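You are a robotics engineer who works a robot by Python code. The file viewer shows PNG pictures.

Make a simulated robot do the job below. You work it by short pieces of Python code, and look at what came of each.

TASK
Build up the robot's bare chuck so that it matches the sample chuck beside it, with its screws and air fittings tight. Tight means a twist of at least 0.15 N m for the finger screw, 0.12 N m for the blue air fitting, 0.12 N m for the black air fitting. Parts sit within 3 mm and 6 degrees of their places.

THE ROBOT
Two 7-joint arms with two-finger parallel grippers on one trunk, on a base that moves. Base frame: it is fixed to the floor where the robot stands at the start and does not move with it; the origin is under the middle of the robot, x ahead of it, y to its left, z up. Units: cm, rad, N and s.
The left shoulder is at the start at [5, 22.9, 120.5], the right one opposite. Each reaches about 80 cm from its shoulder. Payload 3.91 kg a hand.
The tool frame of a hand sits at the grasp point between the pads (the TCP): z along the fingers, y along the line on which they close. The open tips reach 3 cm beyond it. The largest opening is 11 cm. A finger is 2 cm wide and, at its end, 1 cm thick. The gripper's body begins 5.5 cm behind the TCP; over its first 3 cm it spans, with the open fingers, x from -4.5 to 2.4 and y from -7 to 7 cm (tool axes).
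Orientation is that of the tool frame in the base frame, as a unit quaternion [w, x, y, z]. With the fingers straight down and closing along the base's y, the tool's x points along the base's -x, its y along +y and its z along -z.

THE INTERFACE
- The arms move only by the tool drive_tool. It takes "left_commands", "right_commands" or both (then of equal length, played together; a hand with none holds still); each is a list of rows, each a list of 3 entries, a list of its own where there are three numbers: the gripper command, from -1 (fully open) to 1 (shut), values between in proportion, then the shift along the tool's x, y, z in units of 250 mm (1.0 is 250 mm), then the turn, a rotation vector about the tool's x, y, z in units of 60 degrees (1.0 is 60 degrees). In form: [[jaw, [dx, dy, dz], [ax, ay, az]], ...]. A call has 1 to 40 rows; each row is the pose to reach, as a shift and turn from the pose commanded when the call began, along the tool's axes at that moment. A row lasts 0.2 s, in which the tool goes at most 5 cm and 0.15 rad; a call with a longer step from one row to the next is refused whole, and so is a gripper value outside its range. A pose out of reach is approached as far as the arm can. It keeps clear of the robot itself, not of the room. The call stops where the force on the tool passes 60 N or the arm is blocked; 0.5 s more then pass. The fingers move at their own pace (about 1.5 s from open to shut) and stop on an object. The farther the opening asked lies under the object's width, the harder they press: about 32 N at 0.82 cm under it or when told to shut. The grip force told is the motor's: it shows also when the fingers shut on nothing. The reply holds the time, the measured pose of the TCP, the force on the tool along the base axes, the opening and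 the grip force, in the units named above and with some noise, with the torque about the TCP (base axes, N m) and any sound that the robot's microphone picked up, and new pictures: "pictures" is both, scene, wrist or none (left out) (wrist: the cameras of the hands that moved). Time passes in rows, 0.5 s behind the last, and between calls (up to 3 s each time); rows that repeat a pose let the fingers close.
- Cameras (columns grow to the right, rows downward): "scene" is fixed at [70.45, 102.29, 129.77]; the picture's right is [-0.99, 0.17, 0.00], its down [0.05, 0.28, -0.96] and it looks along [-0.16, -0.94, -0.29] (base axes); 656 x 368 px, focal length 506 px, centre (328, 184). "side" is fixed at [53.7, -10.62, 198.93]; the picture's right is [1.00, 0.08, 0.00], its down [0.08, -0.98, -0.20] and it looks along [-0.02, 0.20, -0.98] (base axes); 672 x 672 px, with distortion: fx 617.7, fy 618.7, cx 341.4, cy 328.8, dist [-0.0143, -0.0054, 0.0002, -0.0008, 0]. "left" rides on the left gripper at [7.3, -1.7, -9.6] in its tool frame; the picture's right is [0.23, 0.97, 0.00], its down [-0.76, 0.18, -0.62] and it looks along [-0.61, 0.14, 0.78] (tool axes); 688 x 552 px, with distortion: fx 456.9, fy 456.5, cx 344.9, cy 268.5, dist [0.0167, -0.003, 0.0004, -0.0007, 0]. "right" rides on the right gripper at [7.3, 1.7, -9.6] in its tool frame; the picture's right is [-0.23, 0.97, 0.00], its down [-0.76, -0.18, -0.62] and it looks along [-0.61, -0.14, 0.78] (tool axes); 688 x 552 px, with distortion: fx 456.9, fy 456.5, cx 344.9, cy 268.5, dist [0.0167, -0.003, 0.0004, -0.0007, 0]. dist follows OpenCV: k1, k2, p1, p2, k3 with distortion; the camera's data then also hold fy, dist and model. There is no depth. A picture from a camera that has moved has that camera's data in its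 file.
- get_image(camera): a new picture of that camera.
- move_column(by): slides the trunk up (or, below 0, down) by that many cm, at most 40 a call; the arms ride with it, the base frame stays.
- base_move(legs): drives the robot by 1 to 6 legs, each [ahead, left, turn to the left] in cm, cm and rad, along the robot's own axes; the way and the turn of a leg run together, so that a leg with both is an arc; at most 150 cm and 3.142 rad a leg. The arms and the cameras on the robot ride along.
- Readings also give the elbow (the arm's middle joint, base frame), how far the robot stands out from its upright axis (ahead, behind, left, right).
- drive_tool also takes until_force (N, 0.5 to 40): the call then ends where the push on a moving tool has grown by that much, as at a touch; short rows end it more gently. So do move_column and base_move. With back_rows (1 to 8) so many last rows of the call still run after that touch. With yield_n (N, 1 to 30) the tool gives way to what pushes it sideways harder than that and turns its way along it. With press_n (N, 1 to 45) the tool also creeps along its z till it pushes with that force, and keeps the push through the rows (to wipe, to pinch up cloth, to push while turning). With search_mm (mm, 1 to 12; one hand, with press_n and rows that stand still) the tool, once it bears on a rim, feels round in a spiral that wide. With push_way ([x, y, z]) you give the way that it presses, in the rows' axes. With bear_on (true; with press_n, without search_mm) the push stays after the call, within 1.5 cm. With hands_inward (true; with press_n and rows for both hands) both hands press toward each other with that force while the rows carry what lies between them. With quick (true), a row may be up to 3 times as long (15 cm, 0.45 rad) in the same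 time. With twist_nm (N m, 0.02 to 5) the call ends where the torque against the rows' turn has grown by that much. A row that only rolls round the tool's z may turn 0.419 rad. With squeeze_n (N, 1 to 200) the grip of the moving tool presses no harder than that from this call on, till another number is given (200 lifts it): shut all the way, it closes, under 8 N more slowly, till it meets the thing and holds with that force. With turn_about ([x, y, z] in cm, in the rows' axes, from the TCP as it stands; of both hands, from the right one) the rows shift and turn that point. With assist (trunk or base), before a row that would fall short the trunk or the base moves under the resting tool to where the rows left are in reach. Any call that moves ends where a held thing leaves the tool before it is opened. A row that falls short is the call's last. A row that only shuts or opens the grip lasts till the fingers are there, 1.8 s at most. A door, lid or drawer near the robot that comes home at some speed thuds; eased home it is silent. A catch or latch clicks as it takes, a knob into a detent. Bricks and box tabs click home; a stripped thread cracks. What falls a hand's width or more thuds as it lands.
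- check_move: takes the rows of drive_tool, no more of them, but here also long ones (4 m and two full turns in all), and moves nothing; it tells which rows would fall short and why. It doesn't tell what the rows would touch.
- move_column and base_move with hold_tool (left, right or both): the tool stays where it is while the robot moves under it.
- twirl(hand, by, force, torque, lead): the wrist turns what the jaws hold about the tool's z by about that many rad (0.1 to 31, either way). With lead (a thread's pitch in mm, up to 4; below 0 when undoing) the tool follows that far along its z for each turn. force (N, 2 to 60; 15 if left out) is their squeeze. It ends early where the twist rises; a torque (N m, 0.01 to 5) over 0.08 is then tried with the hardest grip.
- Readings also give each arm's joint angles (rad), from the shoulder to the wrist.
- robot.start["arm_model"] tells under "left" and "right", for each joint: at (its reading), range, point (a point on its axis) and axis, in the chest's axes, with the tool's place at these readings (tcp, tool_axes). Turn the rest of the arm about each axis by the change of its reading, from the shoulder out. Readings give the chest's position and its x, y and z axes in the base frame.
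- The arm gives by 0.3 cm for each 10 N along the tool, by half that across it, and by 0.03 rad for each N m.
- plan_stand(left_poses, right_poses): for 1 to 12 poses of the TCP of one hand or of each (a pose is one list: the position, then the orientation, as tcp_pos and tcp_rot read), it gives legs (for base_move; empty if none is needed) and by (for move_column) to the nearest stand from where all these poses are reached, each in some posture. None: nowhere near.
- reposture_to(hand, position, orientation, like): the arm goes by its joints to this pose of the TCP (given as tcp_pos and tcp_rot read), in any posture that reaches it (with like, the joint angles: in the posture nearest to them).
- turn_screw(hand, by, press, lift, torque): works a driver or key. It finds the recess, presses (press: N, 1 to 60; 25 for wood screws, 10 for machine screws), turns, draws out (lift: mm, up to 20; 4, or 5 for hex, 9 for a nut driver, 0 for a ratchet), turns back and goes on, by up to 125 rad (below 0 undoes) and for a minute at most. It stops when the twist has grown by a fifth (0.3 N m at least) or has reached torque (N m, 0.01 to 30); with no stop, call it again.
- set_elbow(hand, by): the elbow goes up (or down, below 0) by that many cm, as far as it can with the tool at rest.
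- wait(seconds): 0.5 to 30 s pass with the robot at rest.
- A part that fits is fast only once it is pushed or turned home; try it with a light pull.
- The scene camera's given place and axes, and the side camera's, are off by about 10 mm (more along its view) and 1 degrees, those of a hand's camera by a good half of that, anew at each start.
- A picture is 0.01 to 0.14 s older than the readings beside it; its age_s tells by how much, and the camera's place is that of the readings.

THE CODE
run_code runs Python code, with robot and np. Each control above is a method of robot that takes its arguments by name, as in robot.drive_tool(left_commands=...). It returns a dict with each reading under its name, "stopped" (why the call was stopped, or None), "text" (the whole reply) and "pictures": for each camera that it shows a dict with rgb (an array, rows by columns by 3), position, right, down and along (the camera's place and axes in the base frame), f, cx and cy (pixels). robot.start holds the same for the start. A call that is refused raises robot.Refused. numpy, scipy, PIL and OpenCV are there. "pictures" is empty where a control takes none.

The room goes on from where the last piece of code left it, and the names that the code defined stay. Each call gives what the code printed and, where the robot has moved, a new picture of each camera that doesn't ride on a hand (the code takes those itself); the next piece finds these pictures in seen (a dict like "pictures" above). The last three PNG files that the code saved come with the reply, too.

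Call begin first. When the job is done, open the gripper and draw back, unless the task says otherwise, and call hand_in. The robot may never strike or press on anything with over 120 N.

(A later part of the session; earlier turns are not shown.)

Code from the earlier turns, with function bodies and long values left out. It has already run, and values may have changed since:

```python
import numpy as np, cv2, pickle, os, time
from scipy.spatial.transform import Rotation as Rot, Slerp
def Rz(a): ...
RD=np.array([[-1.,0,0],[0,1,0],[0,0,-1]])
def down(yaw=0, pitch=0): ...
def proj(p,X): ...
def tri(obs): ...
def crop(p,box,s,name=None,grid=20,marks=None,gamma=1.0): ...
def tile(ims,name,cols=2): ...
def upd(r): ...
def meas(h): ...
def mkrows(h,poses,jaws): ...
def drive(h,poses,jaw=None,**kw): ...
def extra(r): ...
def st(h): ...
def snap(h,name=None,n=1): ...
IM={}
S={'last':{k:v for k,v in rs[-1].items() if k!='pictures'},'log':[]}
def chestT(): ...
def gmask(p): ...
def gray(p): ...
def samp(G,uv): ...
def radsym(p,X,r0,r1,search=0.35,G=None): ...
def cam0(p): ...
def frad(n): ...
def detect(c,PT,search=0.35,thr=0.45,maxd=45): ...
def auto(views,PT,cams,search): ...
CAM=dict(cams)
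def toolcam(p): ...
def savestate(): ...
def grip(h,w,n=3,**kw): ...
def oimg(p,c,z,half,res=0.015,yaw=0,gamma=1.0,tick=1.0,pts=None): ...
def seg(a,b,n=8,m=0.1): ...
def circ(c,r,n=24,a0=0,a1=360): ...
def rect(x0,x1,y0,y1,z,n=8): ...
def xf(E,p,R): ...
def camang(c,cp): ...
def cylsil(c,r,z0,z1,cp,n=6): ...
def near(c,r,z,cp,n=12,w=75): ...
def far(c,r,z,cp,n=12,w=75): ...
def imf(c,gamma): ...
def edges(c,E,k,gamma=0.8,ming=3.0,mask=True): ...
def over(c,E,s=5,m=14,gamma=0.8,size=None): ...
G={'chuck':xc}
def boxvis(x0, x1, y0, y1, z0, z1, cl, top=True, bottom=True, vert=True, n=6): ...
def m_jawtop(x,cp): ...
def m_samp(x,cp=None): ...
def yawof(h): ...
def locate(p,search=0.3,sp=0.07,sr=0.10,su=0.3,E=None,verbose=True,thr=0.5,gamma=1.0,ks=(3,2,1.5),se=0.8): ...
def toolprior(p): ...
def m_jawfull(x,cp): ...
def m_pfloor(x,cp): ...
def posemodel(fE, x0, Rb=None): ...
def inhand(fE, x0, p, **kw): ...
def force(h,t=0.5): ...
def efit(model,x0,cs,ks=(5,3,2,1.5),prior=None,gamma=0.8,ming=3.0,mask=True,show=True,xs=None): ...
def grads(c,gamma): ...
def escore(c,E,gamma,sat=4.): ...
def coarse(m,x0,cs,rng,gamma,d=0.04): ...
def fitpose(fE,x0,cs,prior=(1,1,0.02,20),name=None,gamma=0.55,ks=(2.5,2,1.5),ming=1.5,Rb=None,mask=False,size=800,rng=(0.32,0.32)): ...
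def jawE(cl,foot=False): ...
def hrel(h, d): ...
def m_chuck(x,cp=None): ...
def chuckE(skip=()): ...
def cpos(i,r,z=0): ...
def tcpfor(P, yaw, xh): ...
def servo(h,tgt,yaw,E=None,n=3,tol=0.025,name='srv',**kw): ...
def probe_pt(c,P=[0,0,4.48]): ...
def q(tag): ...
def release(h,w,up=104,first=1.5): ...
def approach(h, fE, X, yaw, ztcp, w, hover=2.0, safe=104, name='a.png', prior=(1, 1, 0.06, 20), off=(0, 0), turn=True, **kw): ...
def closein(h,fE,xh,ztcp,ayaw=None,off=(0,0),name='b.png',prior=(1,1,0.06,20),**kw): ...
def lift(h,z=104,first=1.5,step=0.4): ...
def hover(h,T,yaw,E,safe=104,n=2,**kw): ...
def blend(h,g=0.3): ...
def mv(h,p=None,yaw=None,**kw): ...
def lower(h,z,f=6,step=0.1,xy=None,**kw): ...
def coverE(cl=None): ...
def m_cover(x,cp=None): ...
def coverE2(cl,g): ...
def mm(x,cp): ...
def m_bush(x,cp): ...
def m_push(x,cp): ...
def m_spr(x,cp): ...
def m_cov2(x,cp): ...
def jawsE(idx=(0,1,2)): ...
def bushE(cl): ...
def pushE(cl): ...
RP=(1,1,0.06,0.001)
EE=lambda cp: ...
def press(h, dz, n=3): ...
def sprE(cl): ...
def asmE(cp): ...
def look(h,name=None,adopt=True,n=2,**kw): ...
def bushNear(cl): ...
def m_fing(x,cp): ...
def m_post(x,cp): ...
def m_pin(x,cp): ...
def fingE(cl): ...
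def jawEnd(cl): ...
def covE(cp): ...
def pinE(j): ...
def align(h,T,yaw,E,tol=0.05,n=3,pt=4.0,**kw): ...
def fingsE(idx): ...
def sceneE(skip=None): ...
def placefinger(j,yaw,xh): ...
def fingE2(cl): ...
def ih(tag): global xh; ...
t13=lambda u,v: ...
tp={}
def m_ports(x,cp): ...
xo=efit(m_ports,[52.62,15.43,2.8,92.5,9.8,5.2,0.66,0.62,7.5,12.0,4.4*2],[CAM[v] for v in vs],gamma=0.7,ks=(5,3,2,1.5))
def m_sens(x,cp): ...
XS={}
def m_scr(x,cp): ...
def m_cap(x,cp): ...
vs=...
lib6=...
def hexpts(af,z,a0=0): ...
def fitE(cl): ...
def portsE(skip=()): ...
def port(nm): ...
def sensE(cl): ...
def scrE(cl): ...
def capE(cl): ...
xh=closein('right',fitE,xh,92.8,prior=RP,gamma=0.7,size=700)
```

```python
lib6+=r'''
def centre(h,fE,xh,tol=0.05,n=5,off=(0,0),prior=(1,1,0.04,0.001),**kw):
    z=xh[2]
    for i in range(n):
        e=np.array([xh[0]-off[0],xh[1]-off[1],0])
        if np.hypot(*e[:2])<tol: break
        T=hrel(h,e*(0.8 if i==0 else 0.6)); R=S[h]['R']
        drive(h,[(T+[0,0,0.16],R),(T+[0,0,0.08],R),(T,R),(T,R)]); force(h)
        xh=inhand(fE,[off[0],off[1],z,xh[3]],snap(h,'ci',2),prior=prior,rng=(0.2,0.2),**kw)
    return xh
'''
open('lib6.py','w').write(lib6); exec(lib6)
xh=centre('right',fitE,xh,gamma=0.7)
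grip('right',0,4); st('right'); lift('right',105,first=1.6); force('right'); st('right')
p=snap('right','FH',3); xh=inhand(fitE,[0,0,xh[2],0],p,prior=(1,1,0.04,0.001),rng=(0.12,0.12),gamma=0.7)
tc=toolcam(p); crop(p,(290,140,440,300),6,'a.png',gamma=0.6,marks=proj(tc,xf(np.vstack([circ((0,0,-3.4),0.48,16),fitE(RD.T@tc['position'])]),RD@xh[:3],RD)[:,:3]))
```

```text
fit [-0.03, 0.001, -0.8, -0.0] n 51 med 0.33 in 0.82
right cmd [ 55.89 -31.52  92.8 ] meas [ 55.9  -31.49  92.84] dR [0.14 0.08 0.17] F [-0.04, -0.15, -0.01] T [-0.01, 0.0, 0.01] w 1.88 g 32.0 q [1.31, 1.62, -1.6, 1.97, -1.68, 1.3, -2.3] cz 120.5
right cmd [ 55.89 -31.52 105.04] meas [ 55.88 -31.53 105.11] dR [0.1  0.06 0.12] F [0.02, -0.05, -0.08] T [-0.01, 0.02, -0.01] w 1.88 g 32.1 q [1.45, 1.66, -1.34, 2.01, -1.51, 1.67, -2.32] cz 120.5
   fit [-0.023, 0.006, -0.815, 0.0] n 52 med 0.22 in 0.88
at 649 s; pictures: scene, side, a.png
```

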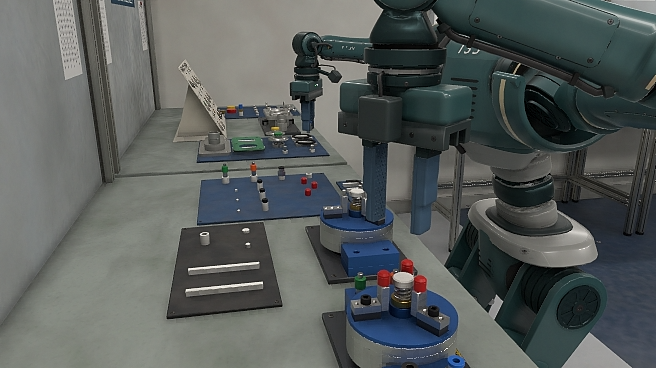

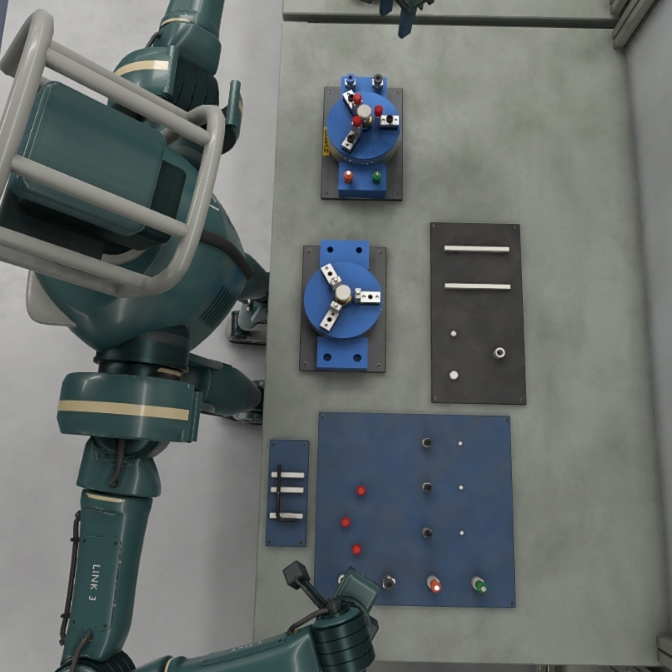

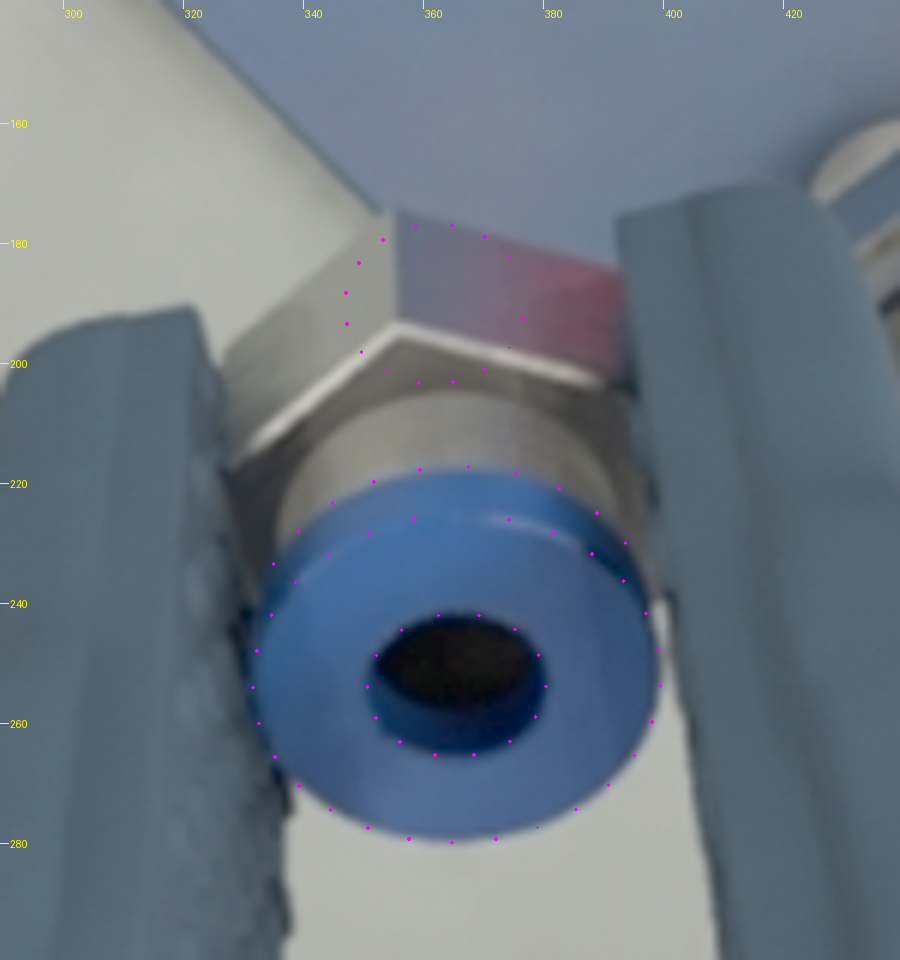

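```python
P=port('Hf1'); yaw=62.8; T=tcpfor(P,yaw,[xh[0],xh[1],0]); T[2]=97.3
mv('right',[53,-5,108],10,step=2); mv('right',[T[0],T[1],108],yaw,step=2); mv('right',[T[0],T[1],100.5],yaw,step=1); force('right'); st('right')
EP=lambda cp: portsE()
c,e=align('right',[T[0],T[1],100.5],yaw,EP,tol=0.15)
x=inhand(fitE,xh,IM['srv'],prior=(1,1,0.2,0.001),rng=(0.2,0.12),gamma=0.7)
crop(c,(0,0,688,420),2,'a.png',gamma=0.7,marks=proj(c,np.vstack([portsE(),circ(P,0.6,16)])[:,:3]))
rows=mkrows('right',[(np.array([T[0],T[1],96.2]),down(y)) for y in np.linspace(62.8,-237,21)],[1]*21); print(robot.check_move(right_commands=rows)['text'])
```

```text
right cmd [ 49.56  25.13 100.44] meas [ 49.56  25.19 100.3 ] dR [-0.21 -0.13  0.02] F [-0.2, 0.08, -0.1] T [0.02, 0.01, 0.01] w 1.88 g 32.2 q [1.52, -0.11, -1.58, 1.82, -1.62, 1.58, -2.3] cz 120.75
   align [-0.084 -0.086  0.197] [-0.16 -0.03  0.12] 5
   align [-0.072  0.006 -0.087] [-0.13 -0.01  0.11] 5
   fit [0.022, 0.003, -0.861, 0.0] n 52 med 0.2 in 0.94
right hand would fall short: row 14, 15, 16, 17, 18, 19, 20, 21 (row 14: joint 7 at its end (1 is at the shoulder); short by 0.1 cm and 2.164 rad; another posture of the arm reaches the last pose; with assist the robot looks for a place from which the rows are in reach)
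at 662 s; pictures: scene, side, a.png
```

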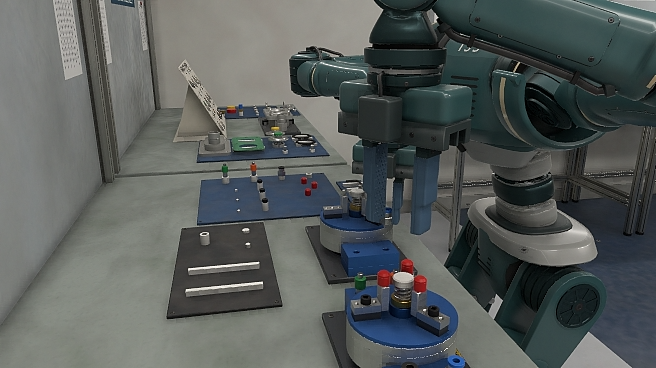

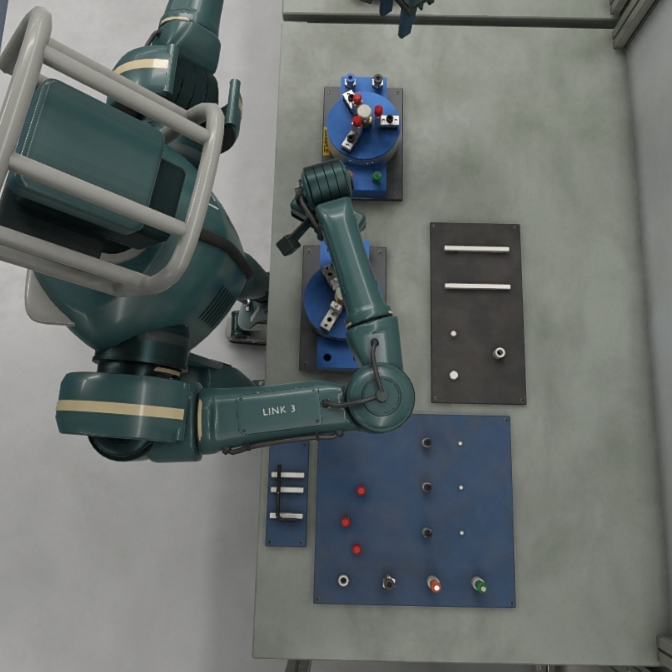

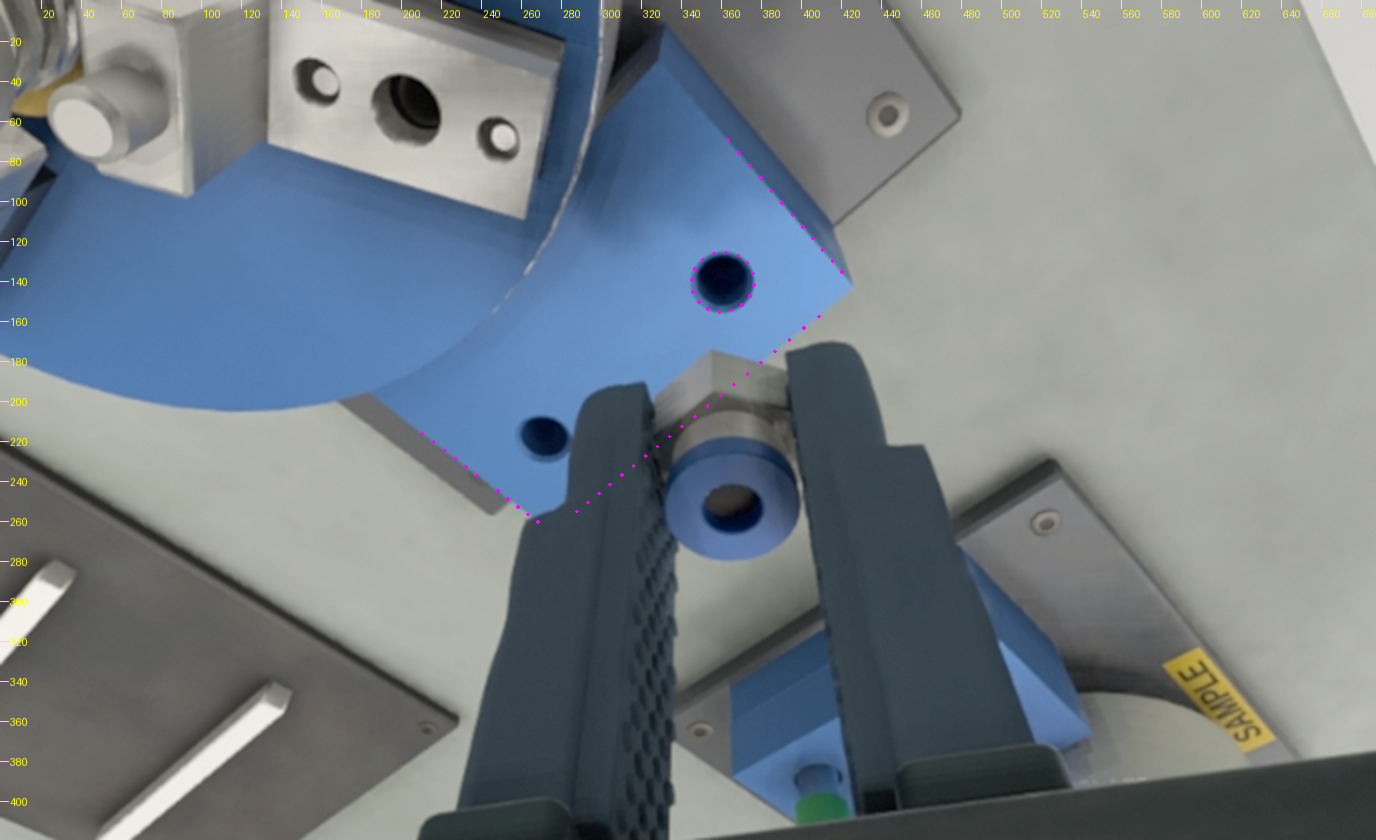

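```python
T=tcpfor(P,yaw,[0.0,0.005,0]); T[2]=97.2
mv('right',T,yaw,step=0.5,until_force=3); force('right')
c,e=align('right',T,yaw,EP,tol=0.05)
r=lower('right',95.9,f=3,step=0.06,xy=T[:2])
c=look('right','srv',E=EP,adopt=False,gamma=0.7,ks=(2,1.5)); crop(c,(200,80,520,330),3.4,'a.png',gamma=0.7); print(T)
```

```text
align [0.044 0.008 0.066] [ 0.08  0.11 -0.09] 3
  STOP: stopped in row 20 (right hand): the force on the tool changed by as much as was asked; the commanded pose now lies on the row's line, as far along as the tool got
   lower: meas [49.52 25.02 96.24] F [-0.9, 0.9, -0.7] [-0.43  0.27 -0.11] T [0.02, -0.01, 0.03] w 1.88
   loc ['Pnl', 'Snr'] [1.6, 1.3] edges 12 med 0.08 tool [49.547 25.074 96.175] -cmd [ 0.009 -0.02  -0.065] dR [ 0.01  0.06 -0.07]
[49.538 25.094 97.2  ]
at 670 s; pictures: scene, side, a.png
```

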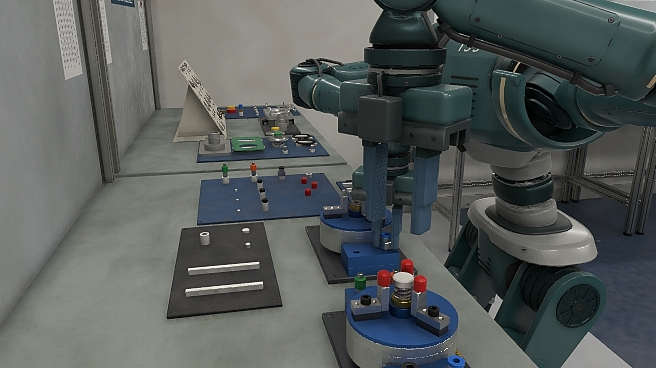

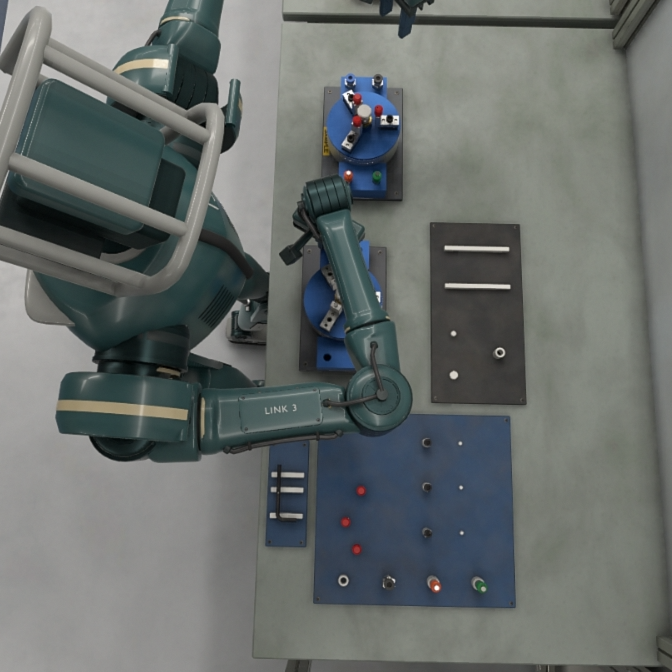

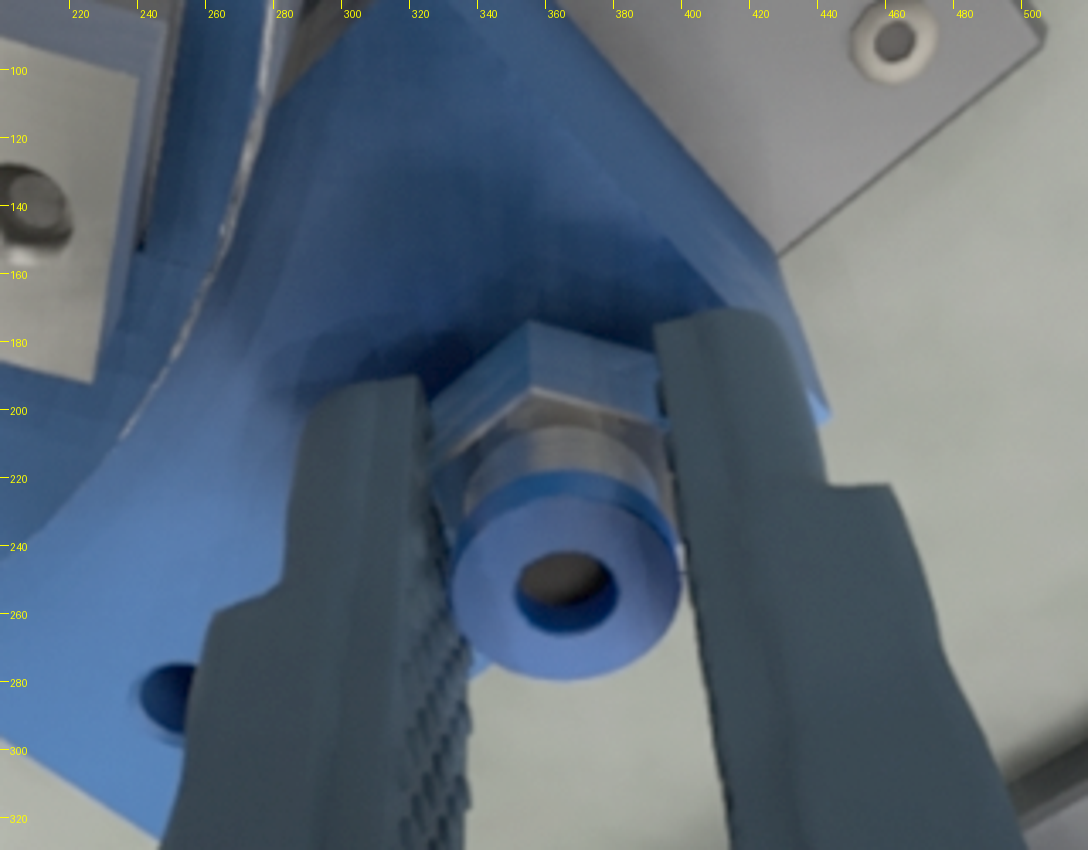

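```python
lib6+=r'''
def torq(h,n=6):
    a=[upd(robot.wait(seconds=0.5))[h+'_wrist_torque'] for i in range(n)]; return np.mean(a,0)
def turn(h,deg,rate=0.2,dz=0.0,jaw=None,hold=1,quiet=False,**kw):
    # deg>0: clockwise seen from above; dz>0: down
    n=max(1,int(np.ceil(abs(np.radians(deg))/rate))); assert n+hold<=40
    j=S[h]['j'] if jaw is None else jaw; y0=yawof(h); q0=S['last'][h+'_joint angles'][6]
    rows=[[float(j),[0,0,dz*(i+1)/n/25.],[0,0,deg*(i+1)/n/60.]] for i in range(n)]; rows+=[rows[-1]]*hold
    r=upd(robot.drive_tool(**{h+'_commands':rows},**kw)); S[h]['j']=j
    R0=S[h]['R']; mp,mR=meas(h); done=deg
    if r['stopped']:
        a=np.degrees(np.arctan2(-mR[0,1],mR[1,1])); est=y0-np.degrees(r[h+'_joint angles'][6]-q0)*(1 if h=='right' else -1)
        done=y0-(a+360*round((est-a)/360))
    S[h]['p']=S[h]['p']+R0@np.array([0,0,dz*done/deg if deg else dz]); S[h]['R']=R0@Rz(done); S[h]['yaw']=y0-done
    if 'press_n' in kw: S[h]['p'][2]=mp[2]
    e=' / '.join(x for x in extra(r).split(' / ') if 'joints allow' not in x)
    if not quiet or r['stopped'] or e: print('   turn %.1f -> yaw %.1f'%(done,S[h]['yaw']),mp,'F',r[h+'_ft_force'],'T',r[h+'_wrist_torque'],'w',r[h+'_grip_width'],r[h+'_grip_force'],e)
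    return r,done
'''
open('lib6.py','w').write(lib6); exec(lib6)
S['right']['p']=c['tool'][0].copy()
for i in range(3):
    r,d=turn('right',60,rate=0.12,press_n=4,twist_nm=0.1)
    if r['stopped']: break
force('right'); st('right')
c=look('right','srv',E=EP,adopt=False,gamma=0.7,ks=(2,1.5)); crop(c,(100,0,620,400),2.2,'a.png',gamma=0.7)
x=inhand(fitE,xh,IM['srv'],prior=(1,1,0.2,0.001),rng=(0.2,0.12),gamma=0.7)
```

```text
turn 60.0 -> yaw 2.7 [49.52 24.99 96.22] F [0.1, -0.5, 5.5] T [-0.01, 0.01, 0.05] w 1.88 32.1 
   turn 60.0 -> yaw -57.3 [49.51 24.98 96.2 ] F [-0.7, -0.5, 2.8] T [0.01, 0.01, 0.02] w 1.88 31.8 
   turn 60.0 -> yaw -117.3 [49.55 25.11 96.14] F [-0.2, -2.1, 2.1] T [0.02, 0.01, 0.01] w 1.88 31.9 
right cmd [49.55 25.07 96.14] meas [49.55 25.11 96.14] dR [-0.09  0.05 -0.07] F [-1.12, -2.51, 3.12] T [0.01, -0.06, 0.05] w 1.88 g 32.0 q [1.29, -0.1, -1.56, 1.81, -1.83, 1.68, 0.8] cz 120.75
   loc ['Hf2', 'Pnl'] [1.2, 0.8] edges 28 med 0.08 tool [49.513 25.096 96.1  ] -cmd [-0.035  0.022 -0.04 ] dR [-0.09 -0.04 -0.03]
   fit [-0.017, 0.007, -0.819, 0.0] n 52 med 0.39 in 0.77
at 677 s; pictures: scene, side, a.png
```

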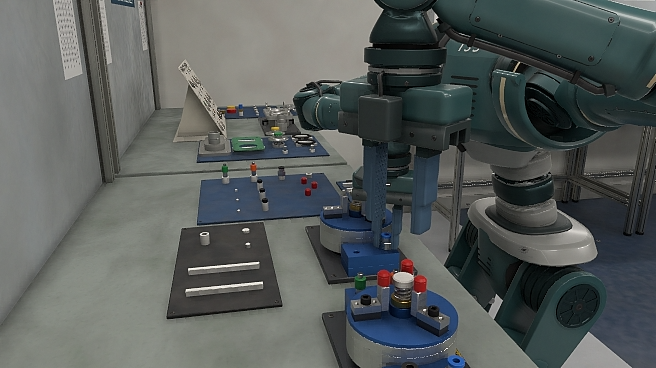

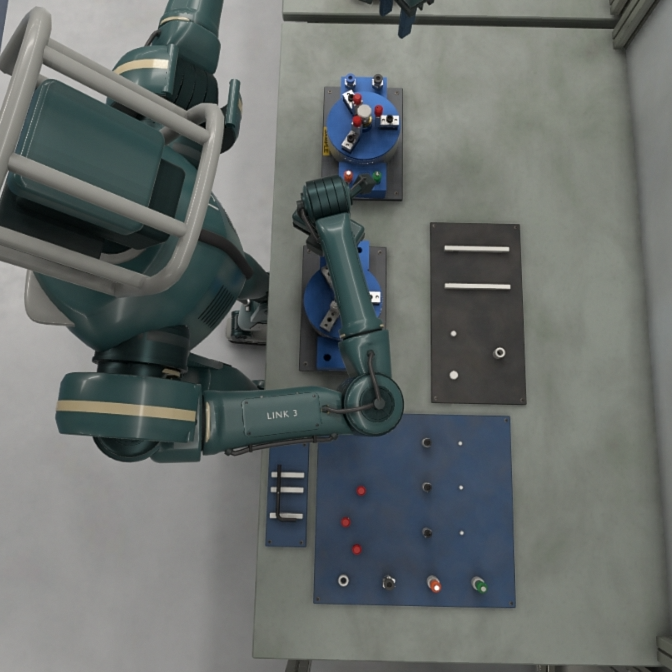

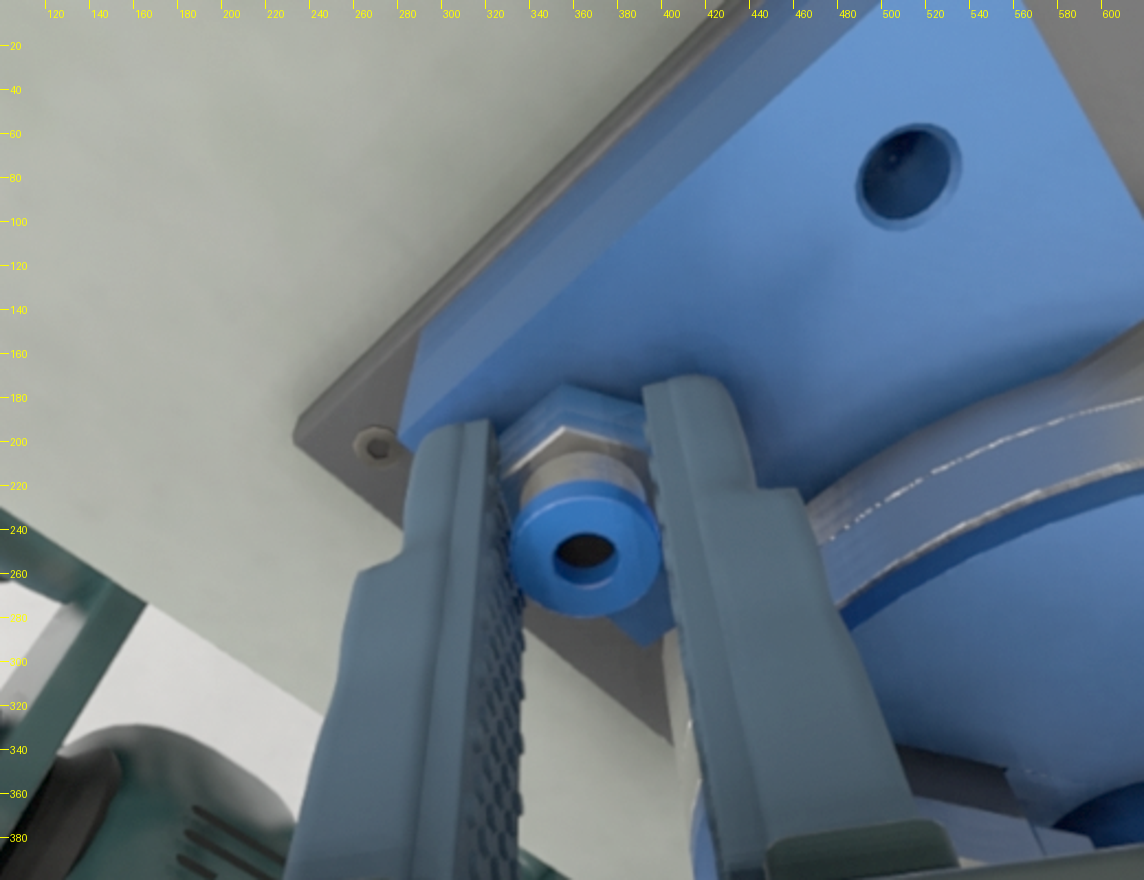

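```python
lib6+=r'''
def regrip(h,back,wopen,fE,P,ztop,zin,E,sq,gamma=0.7,name=None,tol=0.07):
    # open, turn back, centre on the part by the camera, shut
    grip(h,wopen,2); y=yawof(h)+back
    T=np.array([P[0],P[1],ztop-zin]); mv(h,T,y,astep=0.145,step=1,chk=False,hold=1); force(h)
    c=look(h,'srv',E=E,gamma=0.7,ks=(2,1.5),verbose=False,adopt=False)
    x=fitpose(fE,[P[0],P[1],ztop,0],[c],prior=(0.01,0.01,0.3,0.001),rng=None,gamma=gamma,ks=(3,2,1.5),name=name,size=500)
    e=np.array(P[:2])-c['tool'][0][:2]; d=c['tool'][0]-S[h]['p']
    S[h]['p']=S[h]['p']+0.5*d; dR=Rot.from_matrix(c['tool'][1]@S[h]['R'].T).as_rotvec(); S[h]['R']=Rot.from_rotvec(0.4*dR).as_matrix()@S[h]['R']
    print('   regrip: top %.3f tool'%x[2],c['tool'][0].round(2),'err',e.round(2),'elbow z',S['last'][h+'_elbow'][2])
    T[2]=x[2]-zin
    if np.hypot(*e)>tol or abs(c['tool'][0][2]-T[2])>0.12:
        R=down(y); drive(h,[(T+[0,0,0.16],R),(T+[0,0,0.08],R),(T,R),(T,R)])
    grip(h,0,3,squeeze_n=sq)
    return x[2]
'''
open('lib6.py','w').write(lib6); exec(lib6)
zt=95.28
for k in range(3):
    zt=regrip('right',180,2.9,fitE,P,zt,-0.82,EP,12)
    r,d=turn('right',180,rate=0.1,dz=0.06,twist_nm=0.08)
    if r['stopped']: break
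    zt-=0.06
print(torq('right')); st('right')
```

```text
fit [49.537, 25.095, 95.287, 0.0] n 52 med 0.28 in 0.9
   regrip: top 95.287 tool [49.55 25.13 95.96] err [-0.02 -0.03] elbow z 117.57
   turn 180.0 -> yaw -117.3 [49.46 25.04 96.02] F [-3.1, -2.1, 0.6] T [0.0, 0.05, 0.04] w 1.89 9.6 
   fit [49.531, 25.099, 95.232, 0.0] n 52 med 0.28 in 0.96
   regrip: top 95.232 tool [49.57 25.13 95.96] err [-0.03 -0.03] elbow z 117.86
   turn 180.0 -> yaw -117.3 [49.5  25.12 95.86] F [-0.5, -2.5, 0.2] T [-0.11, -0.04, 0.02] w 1.93 9.1 
   fit [49.533, 25.099, 95.148, 0.0] n 52 med 0.33 in 0.9
   regrip: top 95.148 tool [49.56 25.1  95.86] err [-0.03 -0.01] elbow z 117.55
   turn 180.0 -> yaw -117.3 [49.42 25.12 95.84] F [-1.4, -3.1, 0.4] T [-0.02, 0.05, 0.04] w 1.93 9.8 
[-0.032  0.02   0.02 ]
right cmd [49.55 25.1  95.86] meas [49.42 25.12 95.84] dR [-0.09  0.19 -0.17] F [-0.78, -3.49, 0.17] T [-0.06, 0.02, 0.06] w 1.93 g 9.8 q [1.3, -0.1, -1.57, 1.81, -1.82, 1.66, 0.81] cz 120.86
at 729 s; pictures: scene, side
```

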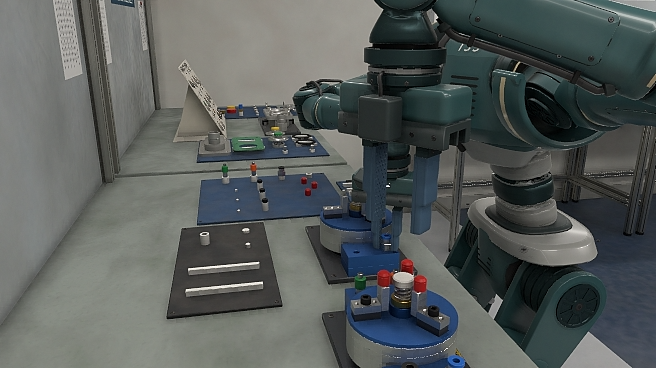

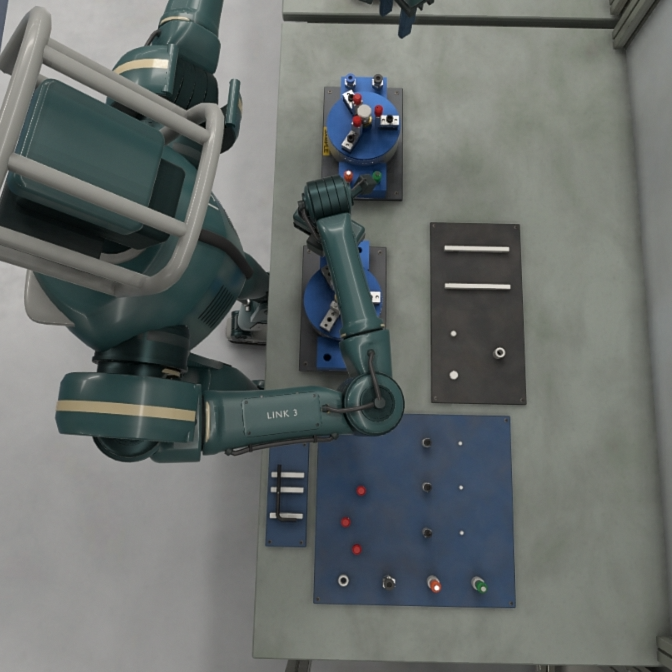

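```python
zt=regrip('right',180,2.9,fitE,P,zt,-0.82,EP,12)
for k in range(3):
    r,d=turn('right',60,rate=0.04,dz=0.02,twist_nm=0.08)
    if r['stopped']: break
print(torq('right')); st('right')
```

```text
fit [49.531, 25.1, 95.094, 0.0] n 52 med 0.34 in 0.94
   regrip: top 95.094 tool [49.5  25.13 95.89] err [ 0.03 -0.04] elbow z 118.15
   turn 60.0 -> yaw 2.6 [49.4  25.03 95.8 ] F [1.0, -2.2, 0.5] T [-0.01, -0.01, 0.04] w 1.89 9.9 
   turn 60.0 -> yaw -57.4 [49.62 25.02 95.81] F [0.4, -0.4, 0.0] T [-0.02, 0.0, 0.01] w 1.89 9.2 
   turn 60.0 -> yaw -117.4 [49.62 25.02 95.79] F [1.4, -0.5, -1.1] T [0.01, 0.0, 0.05] w 1.89 9.4 
[-0.005 -0.003  0.007]
right cmd [49.52 25.12 95.84] meas [49.62 25.02 95.79] dR [-0.17 -0.19  0.06] F [-0.31, 0.01, 0.15] T [-0.02, 0.02, 0.0] w 1.89 g 9.3 q [1.3, -0.1, -1.57, 1.82, -1.83, 1.66, 0.81] cz 120.85
at 758 s; pictures: scene, side
```

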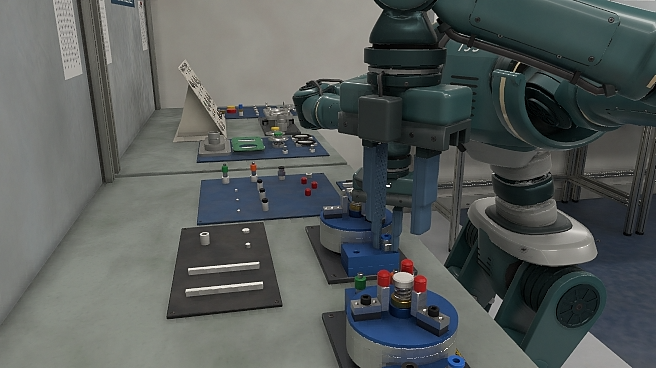

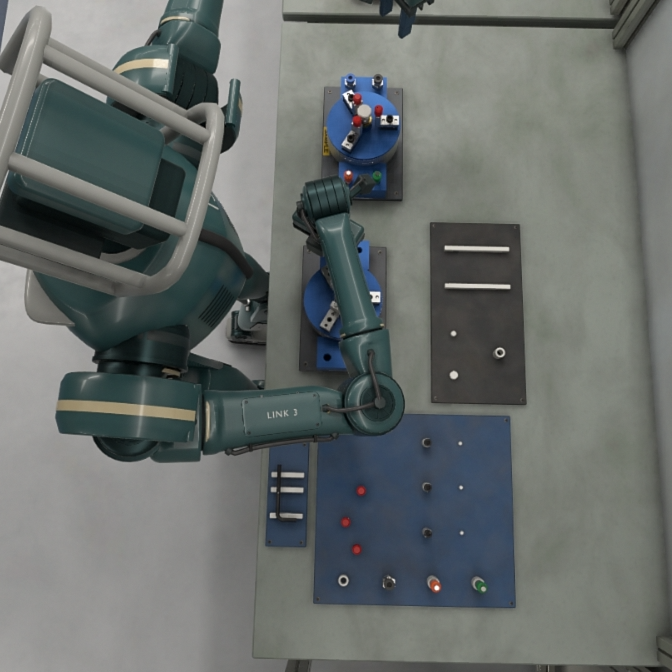

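```python
zt=regrip('right',180,2.9,fitE,P,95.03,-0.82,EP,12)
for k in range(3):
    r,d=turn('right',60,rate=0.04,dz=0.02,twist_nm=0.08)
    if r['stopped']: break
print(torq('right')); st('right')
```

```text
fit [49.533, 25.098, 95.03, 0.0] n 52 med 0.29 in 0.94
   regrip: top 95.030 tool [49.5  25.1  95.85] err [ 0.03 -0.01] elbow z 118.21
   turn 60.0 -> yaw 2.6 [49.61 25.01 95.79] F [-0.2, 1.0, -0.2] T [0.05, -0.03, 0.01] w 1.92 9.7 
   turn 60.0 -> yaw -57.4 [49.61 25.01 95.77] F [0.9, 0.2, -0.2] T [-0.01, 0.0, -0.01] w 1.92 9.5 
   turn 41.3 -> yaw -98.8 [49.48 25.13 95.83] F [-0.2, 0.6, -0.3] T [-0.05, 0.05, -0.05] w 1.92 9.5 stopped in row 20 (right hand): the torque grew by the amount asked; the commanded pose is now the measured one
[-0.002  0.015 -0.018]
right cmd [49.52 25.1  95.8 ] meas [49.48 25.13 95.83] dR [-0.01  0.02  0.  ] F [0.07, -0.4, -0.02] T [0.04, 0.01, -0.01] w 1.92 g 9.8 q [1.33, -0.1, -1.6, 1.81, -1.81, 1.62, 0.49] cz 121.25
at 786 s; pictures: scene, side
```

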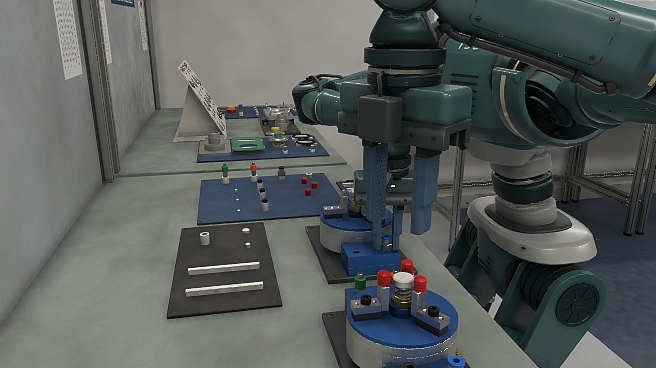

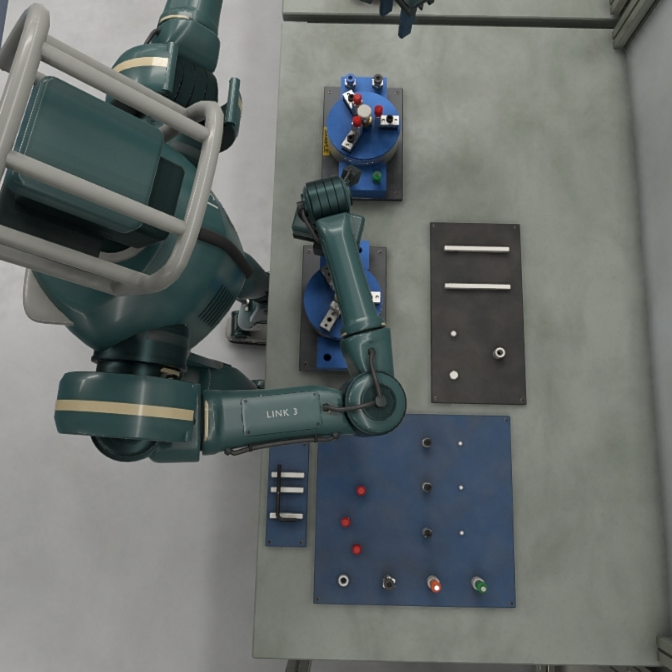

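```python
grip('right',0,3,squeeze_n=20)
lib6+=r'''
def tighten(h,goal,step=1.0,n=25,nt=4):
    out=[]
    for i in range(n):
        r,d=turn(h,step,rate=0.02,quiet=True,hold=1); t=torq(h,nt)
        L=S['last']; print('   yaw %.1f q7 %.3f Tz %.3f'%(S[h]['yaw'],L[h+'_joint angles'][6],t[2]),'F',L[h+'_mean force'],'w',L[h+'_grip_width'],L[h+'_grip_force']); out.append(t[2])
        if t[2]>=goal or r['stopped']: break
    return out
'''
open('lib6.py','w').write(lib6); exec(lib6)
p0=snap('right','t0',2)
o=tighten('right',0.17,n=12)
p1=snap('right','t1',2); tile([crop(p,(300,150,430,300),5,gamma=0.7) for p in(p0,p1)],'a.png')
```

```text
yaw -99.8 q7 0.501 Tz 0.102 F [0.18, -0.26, 3.23] w 1.9 18.3
   yaw -100.8 q7 0.522 Tz 0.128 F [-0.06, -0.32, 2.63] w 1.9 18.8
   yaw -101.8 q7 0.536 Tz 0.125 F [0.55, -0.11, 2.69] w 1.9 18.9
   yaw -102.8 q7 0.555 Tz 0.117 F [1.84, -0.27, 3.15] w 1.9 18.3
   yaw -103.8 q7 0.576 Tz 0.135 F [2.43, -0.31, 2.84] w 1.9 18.6
   yaw -104.8 q7 0.590 Tz 0.125 F [1.48, -2.97, 3.09] w 1.9 18.7
   yaw -105.8 q7 0.607 Tz 0.140 F [0.2, 0.01, 2.48] w 1.9 18.0
   yaw -106.8 q7 0.620 Tz 0.188 F [-0.15, -0.56, 3.09] w 1.9 17.9
at 808 s; pictures: scene, side, a.png
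```

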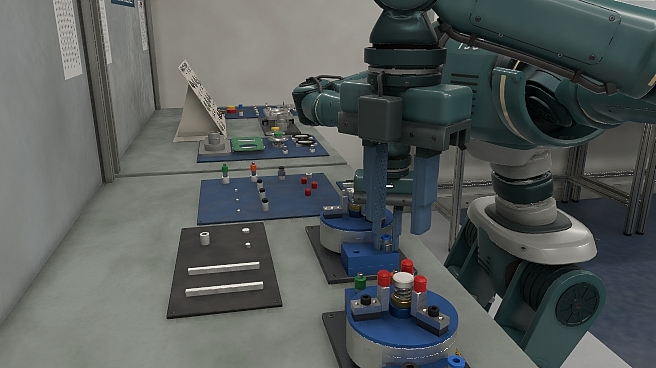

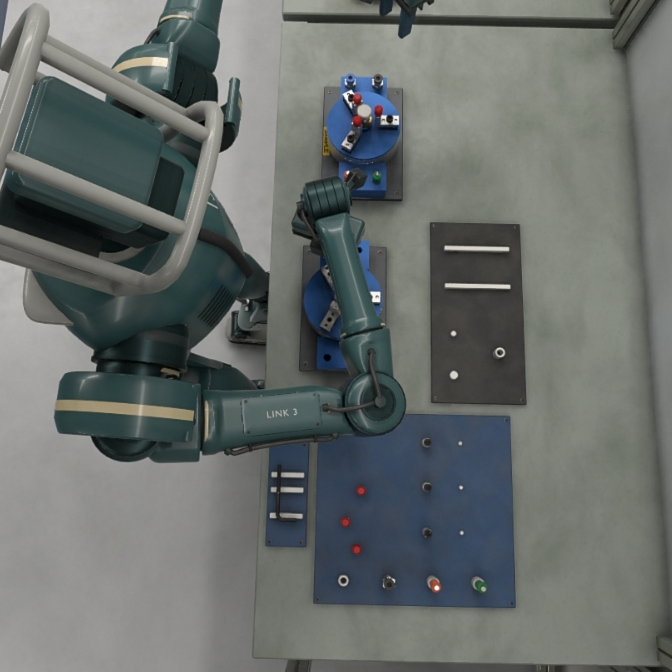

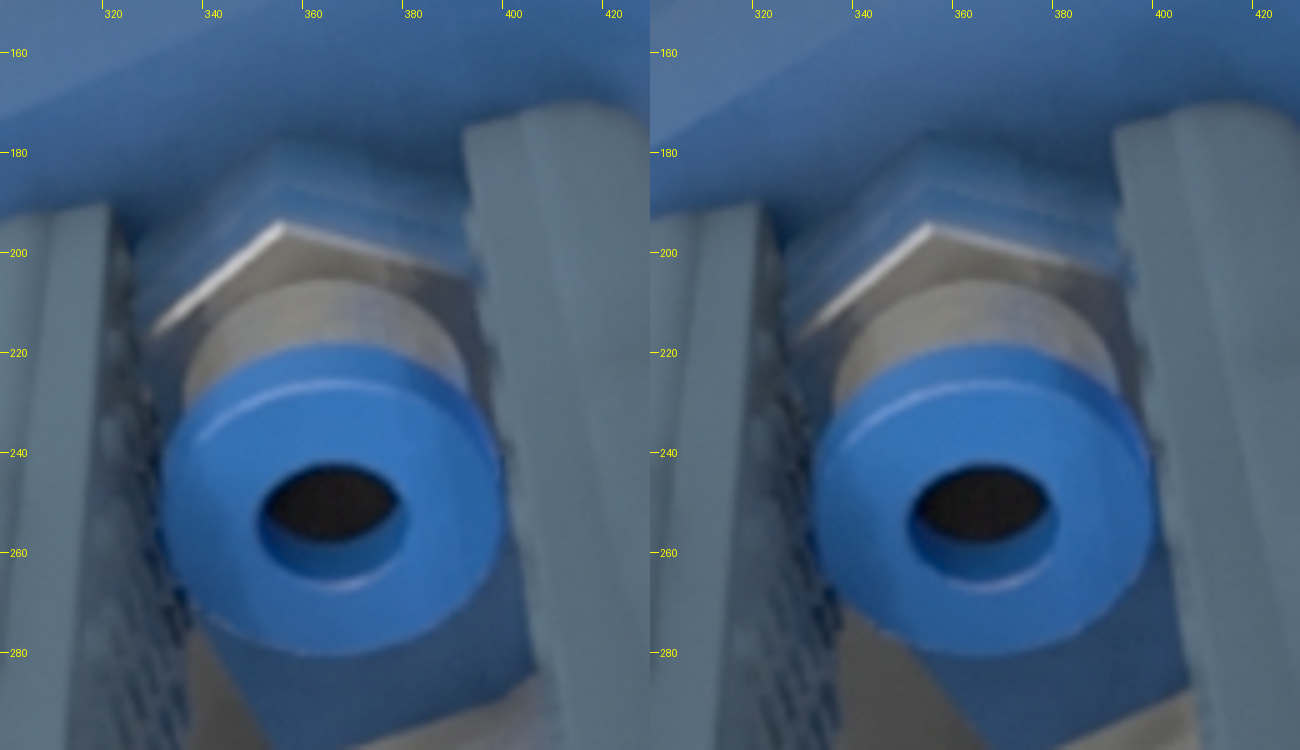

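```python
print(torq('right',10))
o=tighten('right',0.195,step=1.5,n=5,nt=8)
print(torq('right',10))
```

```text
[-0.013  0.018  0.147]
   yaw -108.3 q7 0.646 Tz 0.149 F [0.1, -0.66, 2.81] w 1.9 18.5
   yaw -109.8 q7 0.672 Tz 0.153 F [0.23, -0.13, 2.77] w 1.9 18.6
   yaw -111.3 q7 0.696 Tz 0.179 F [0.17, -0.28, 2.84] w 1.9 18.4
   yaw -112.8 q7 0.723 Tz 0.186 F [0.25, 0.02, 2.55] w 1.9 18.8
   yaw -114.3 q7 0.749 Tz 0.202 F [0.39, -0.15, 2.68] w 1.9 18.3
[-0.007 -0.004  0.175]
at 842 s; pictures: scene, side
```

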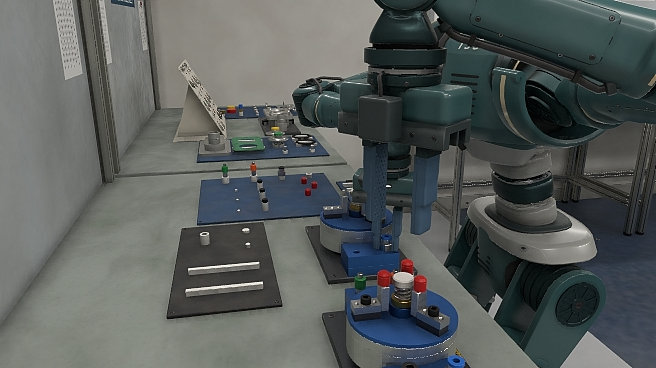

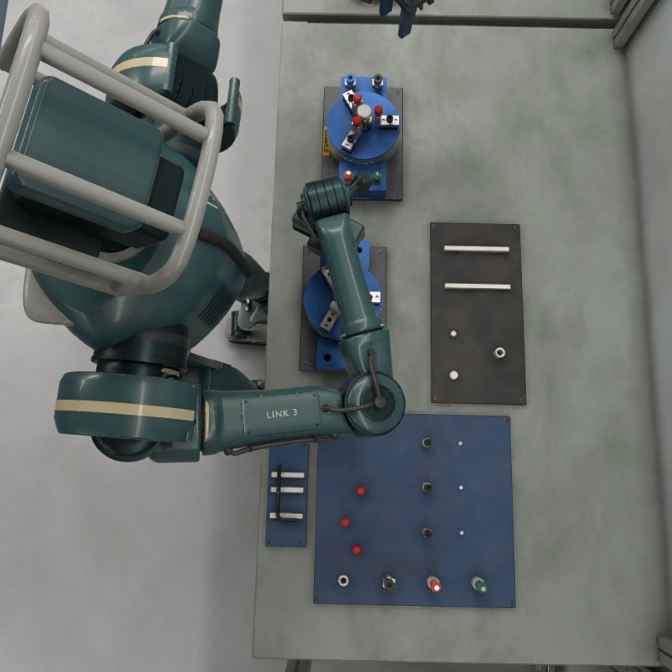

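```python
o=tighten('right',0.3,step=1.5,n=2,nt=8); print(torq('right',10))
turn('right',-0.6,rate=0.02)
release('right',3.0,up=106,first=3); force('right'); c=look('right','G1',E=EP,gamma=0.7,ks=(2,1.5))
S['gone']={'Hf1'}
tile([oimg(c,P,93.7,2,0.008,gamma=0.7,tick=0.5),oimg(CAM['S0'],(50.85,58.17),93.7,2,0.008,gamma=0.7,tick=0.5),oimg(CAM['S0'],(56.05,58.43),93.7,2,0.008,gamma=0.7,tick=0.5)],'a.png',3)
x=fitpose(fitE,[*P[:2],95.0,0],[c],prior=(0.01,0.01,0.3,0.001),rng=None,gamma=0.7)
for cc in((50.85,58.17),(56.05,58.43)): fitpose(fitE,[*cc,95.0,0],[CAM[v] for v in('S0','S1','S2','S6','S7')],prior=(1,1,1,0.001),rng=(0.12,0.12),gamma=0.7,mask=True,ks=(3,2,1.5))
```

```text
yaw -115.8 q7 0.777 Tz 0.207 F [0.55, 0.16, 2.84] w 1.9 18.2
   yaw -117.3 q7 0.805 Tz 0.196 F [0.52, -0.02, 2.31] w 1.9 18.5
[0.001 0.009 0.161]
   turn -0.6 -> yaw -116.7 [49.48 25.12 95.81] F [-0.6, 0.1, 3.0] T [0.03, -0.01, -0.02] w 1.9 18.8 
   loc ['Hf2', 'Hs2', 'Pfr', 'Pnl'] [0.8, 3.2, 0.2, 0.1] edges 50 med 0.07 tool [ 49.477  25.155 105.891] -cmd [-0.005  0.049 -0.079] dR [ 0.07 -0.11  0.08]
   fit [49.537, 25.095, 94.9, 0.0] n 49 med 0.18 in 0.94
   fit [50.905, 58.255, 94.855, 0.0] n 228 med 0.53 in 0.62
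   fit [56.099, 58.579, 94.856, 0.0] n 148 med 0.61 in 0.56
at 862 s; pictures: scene, side, a.png
```

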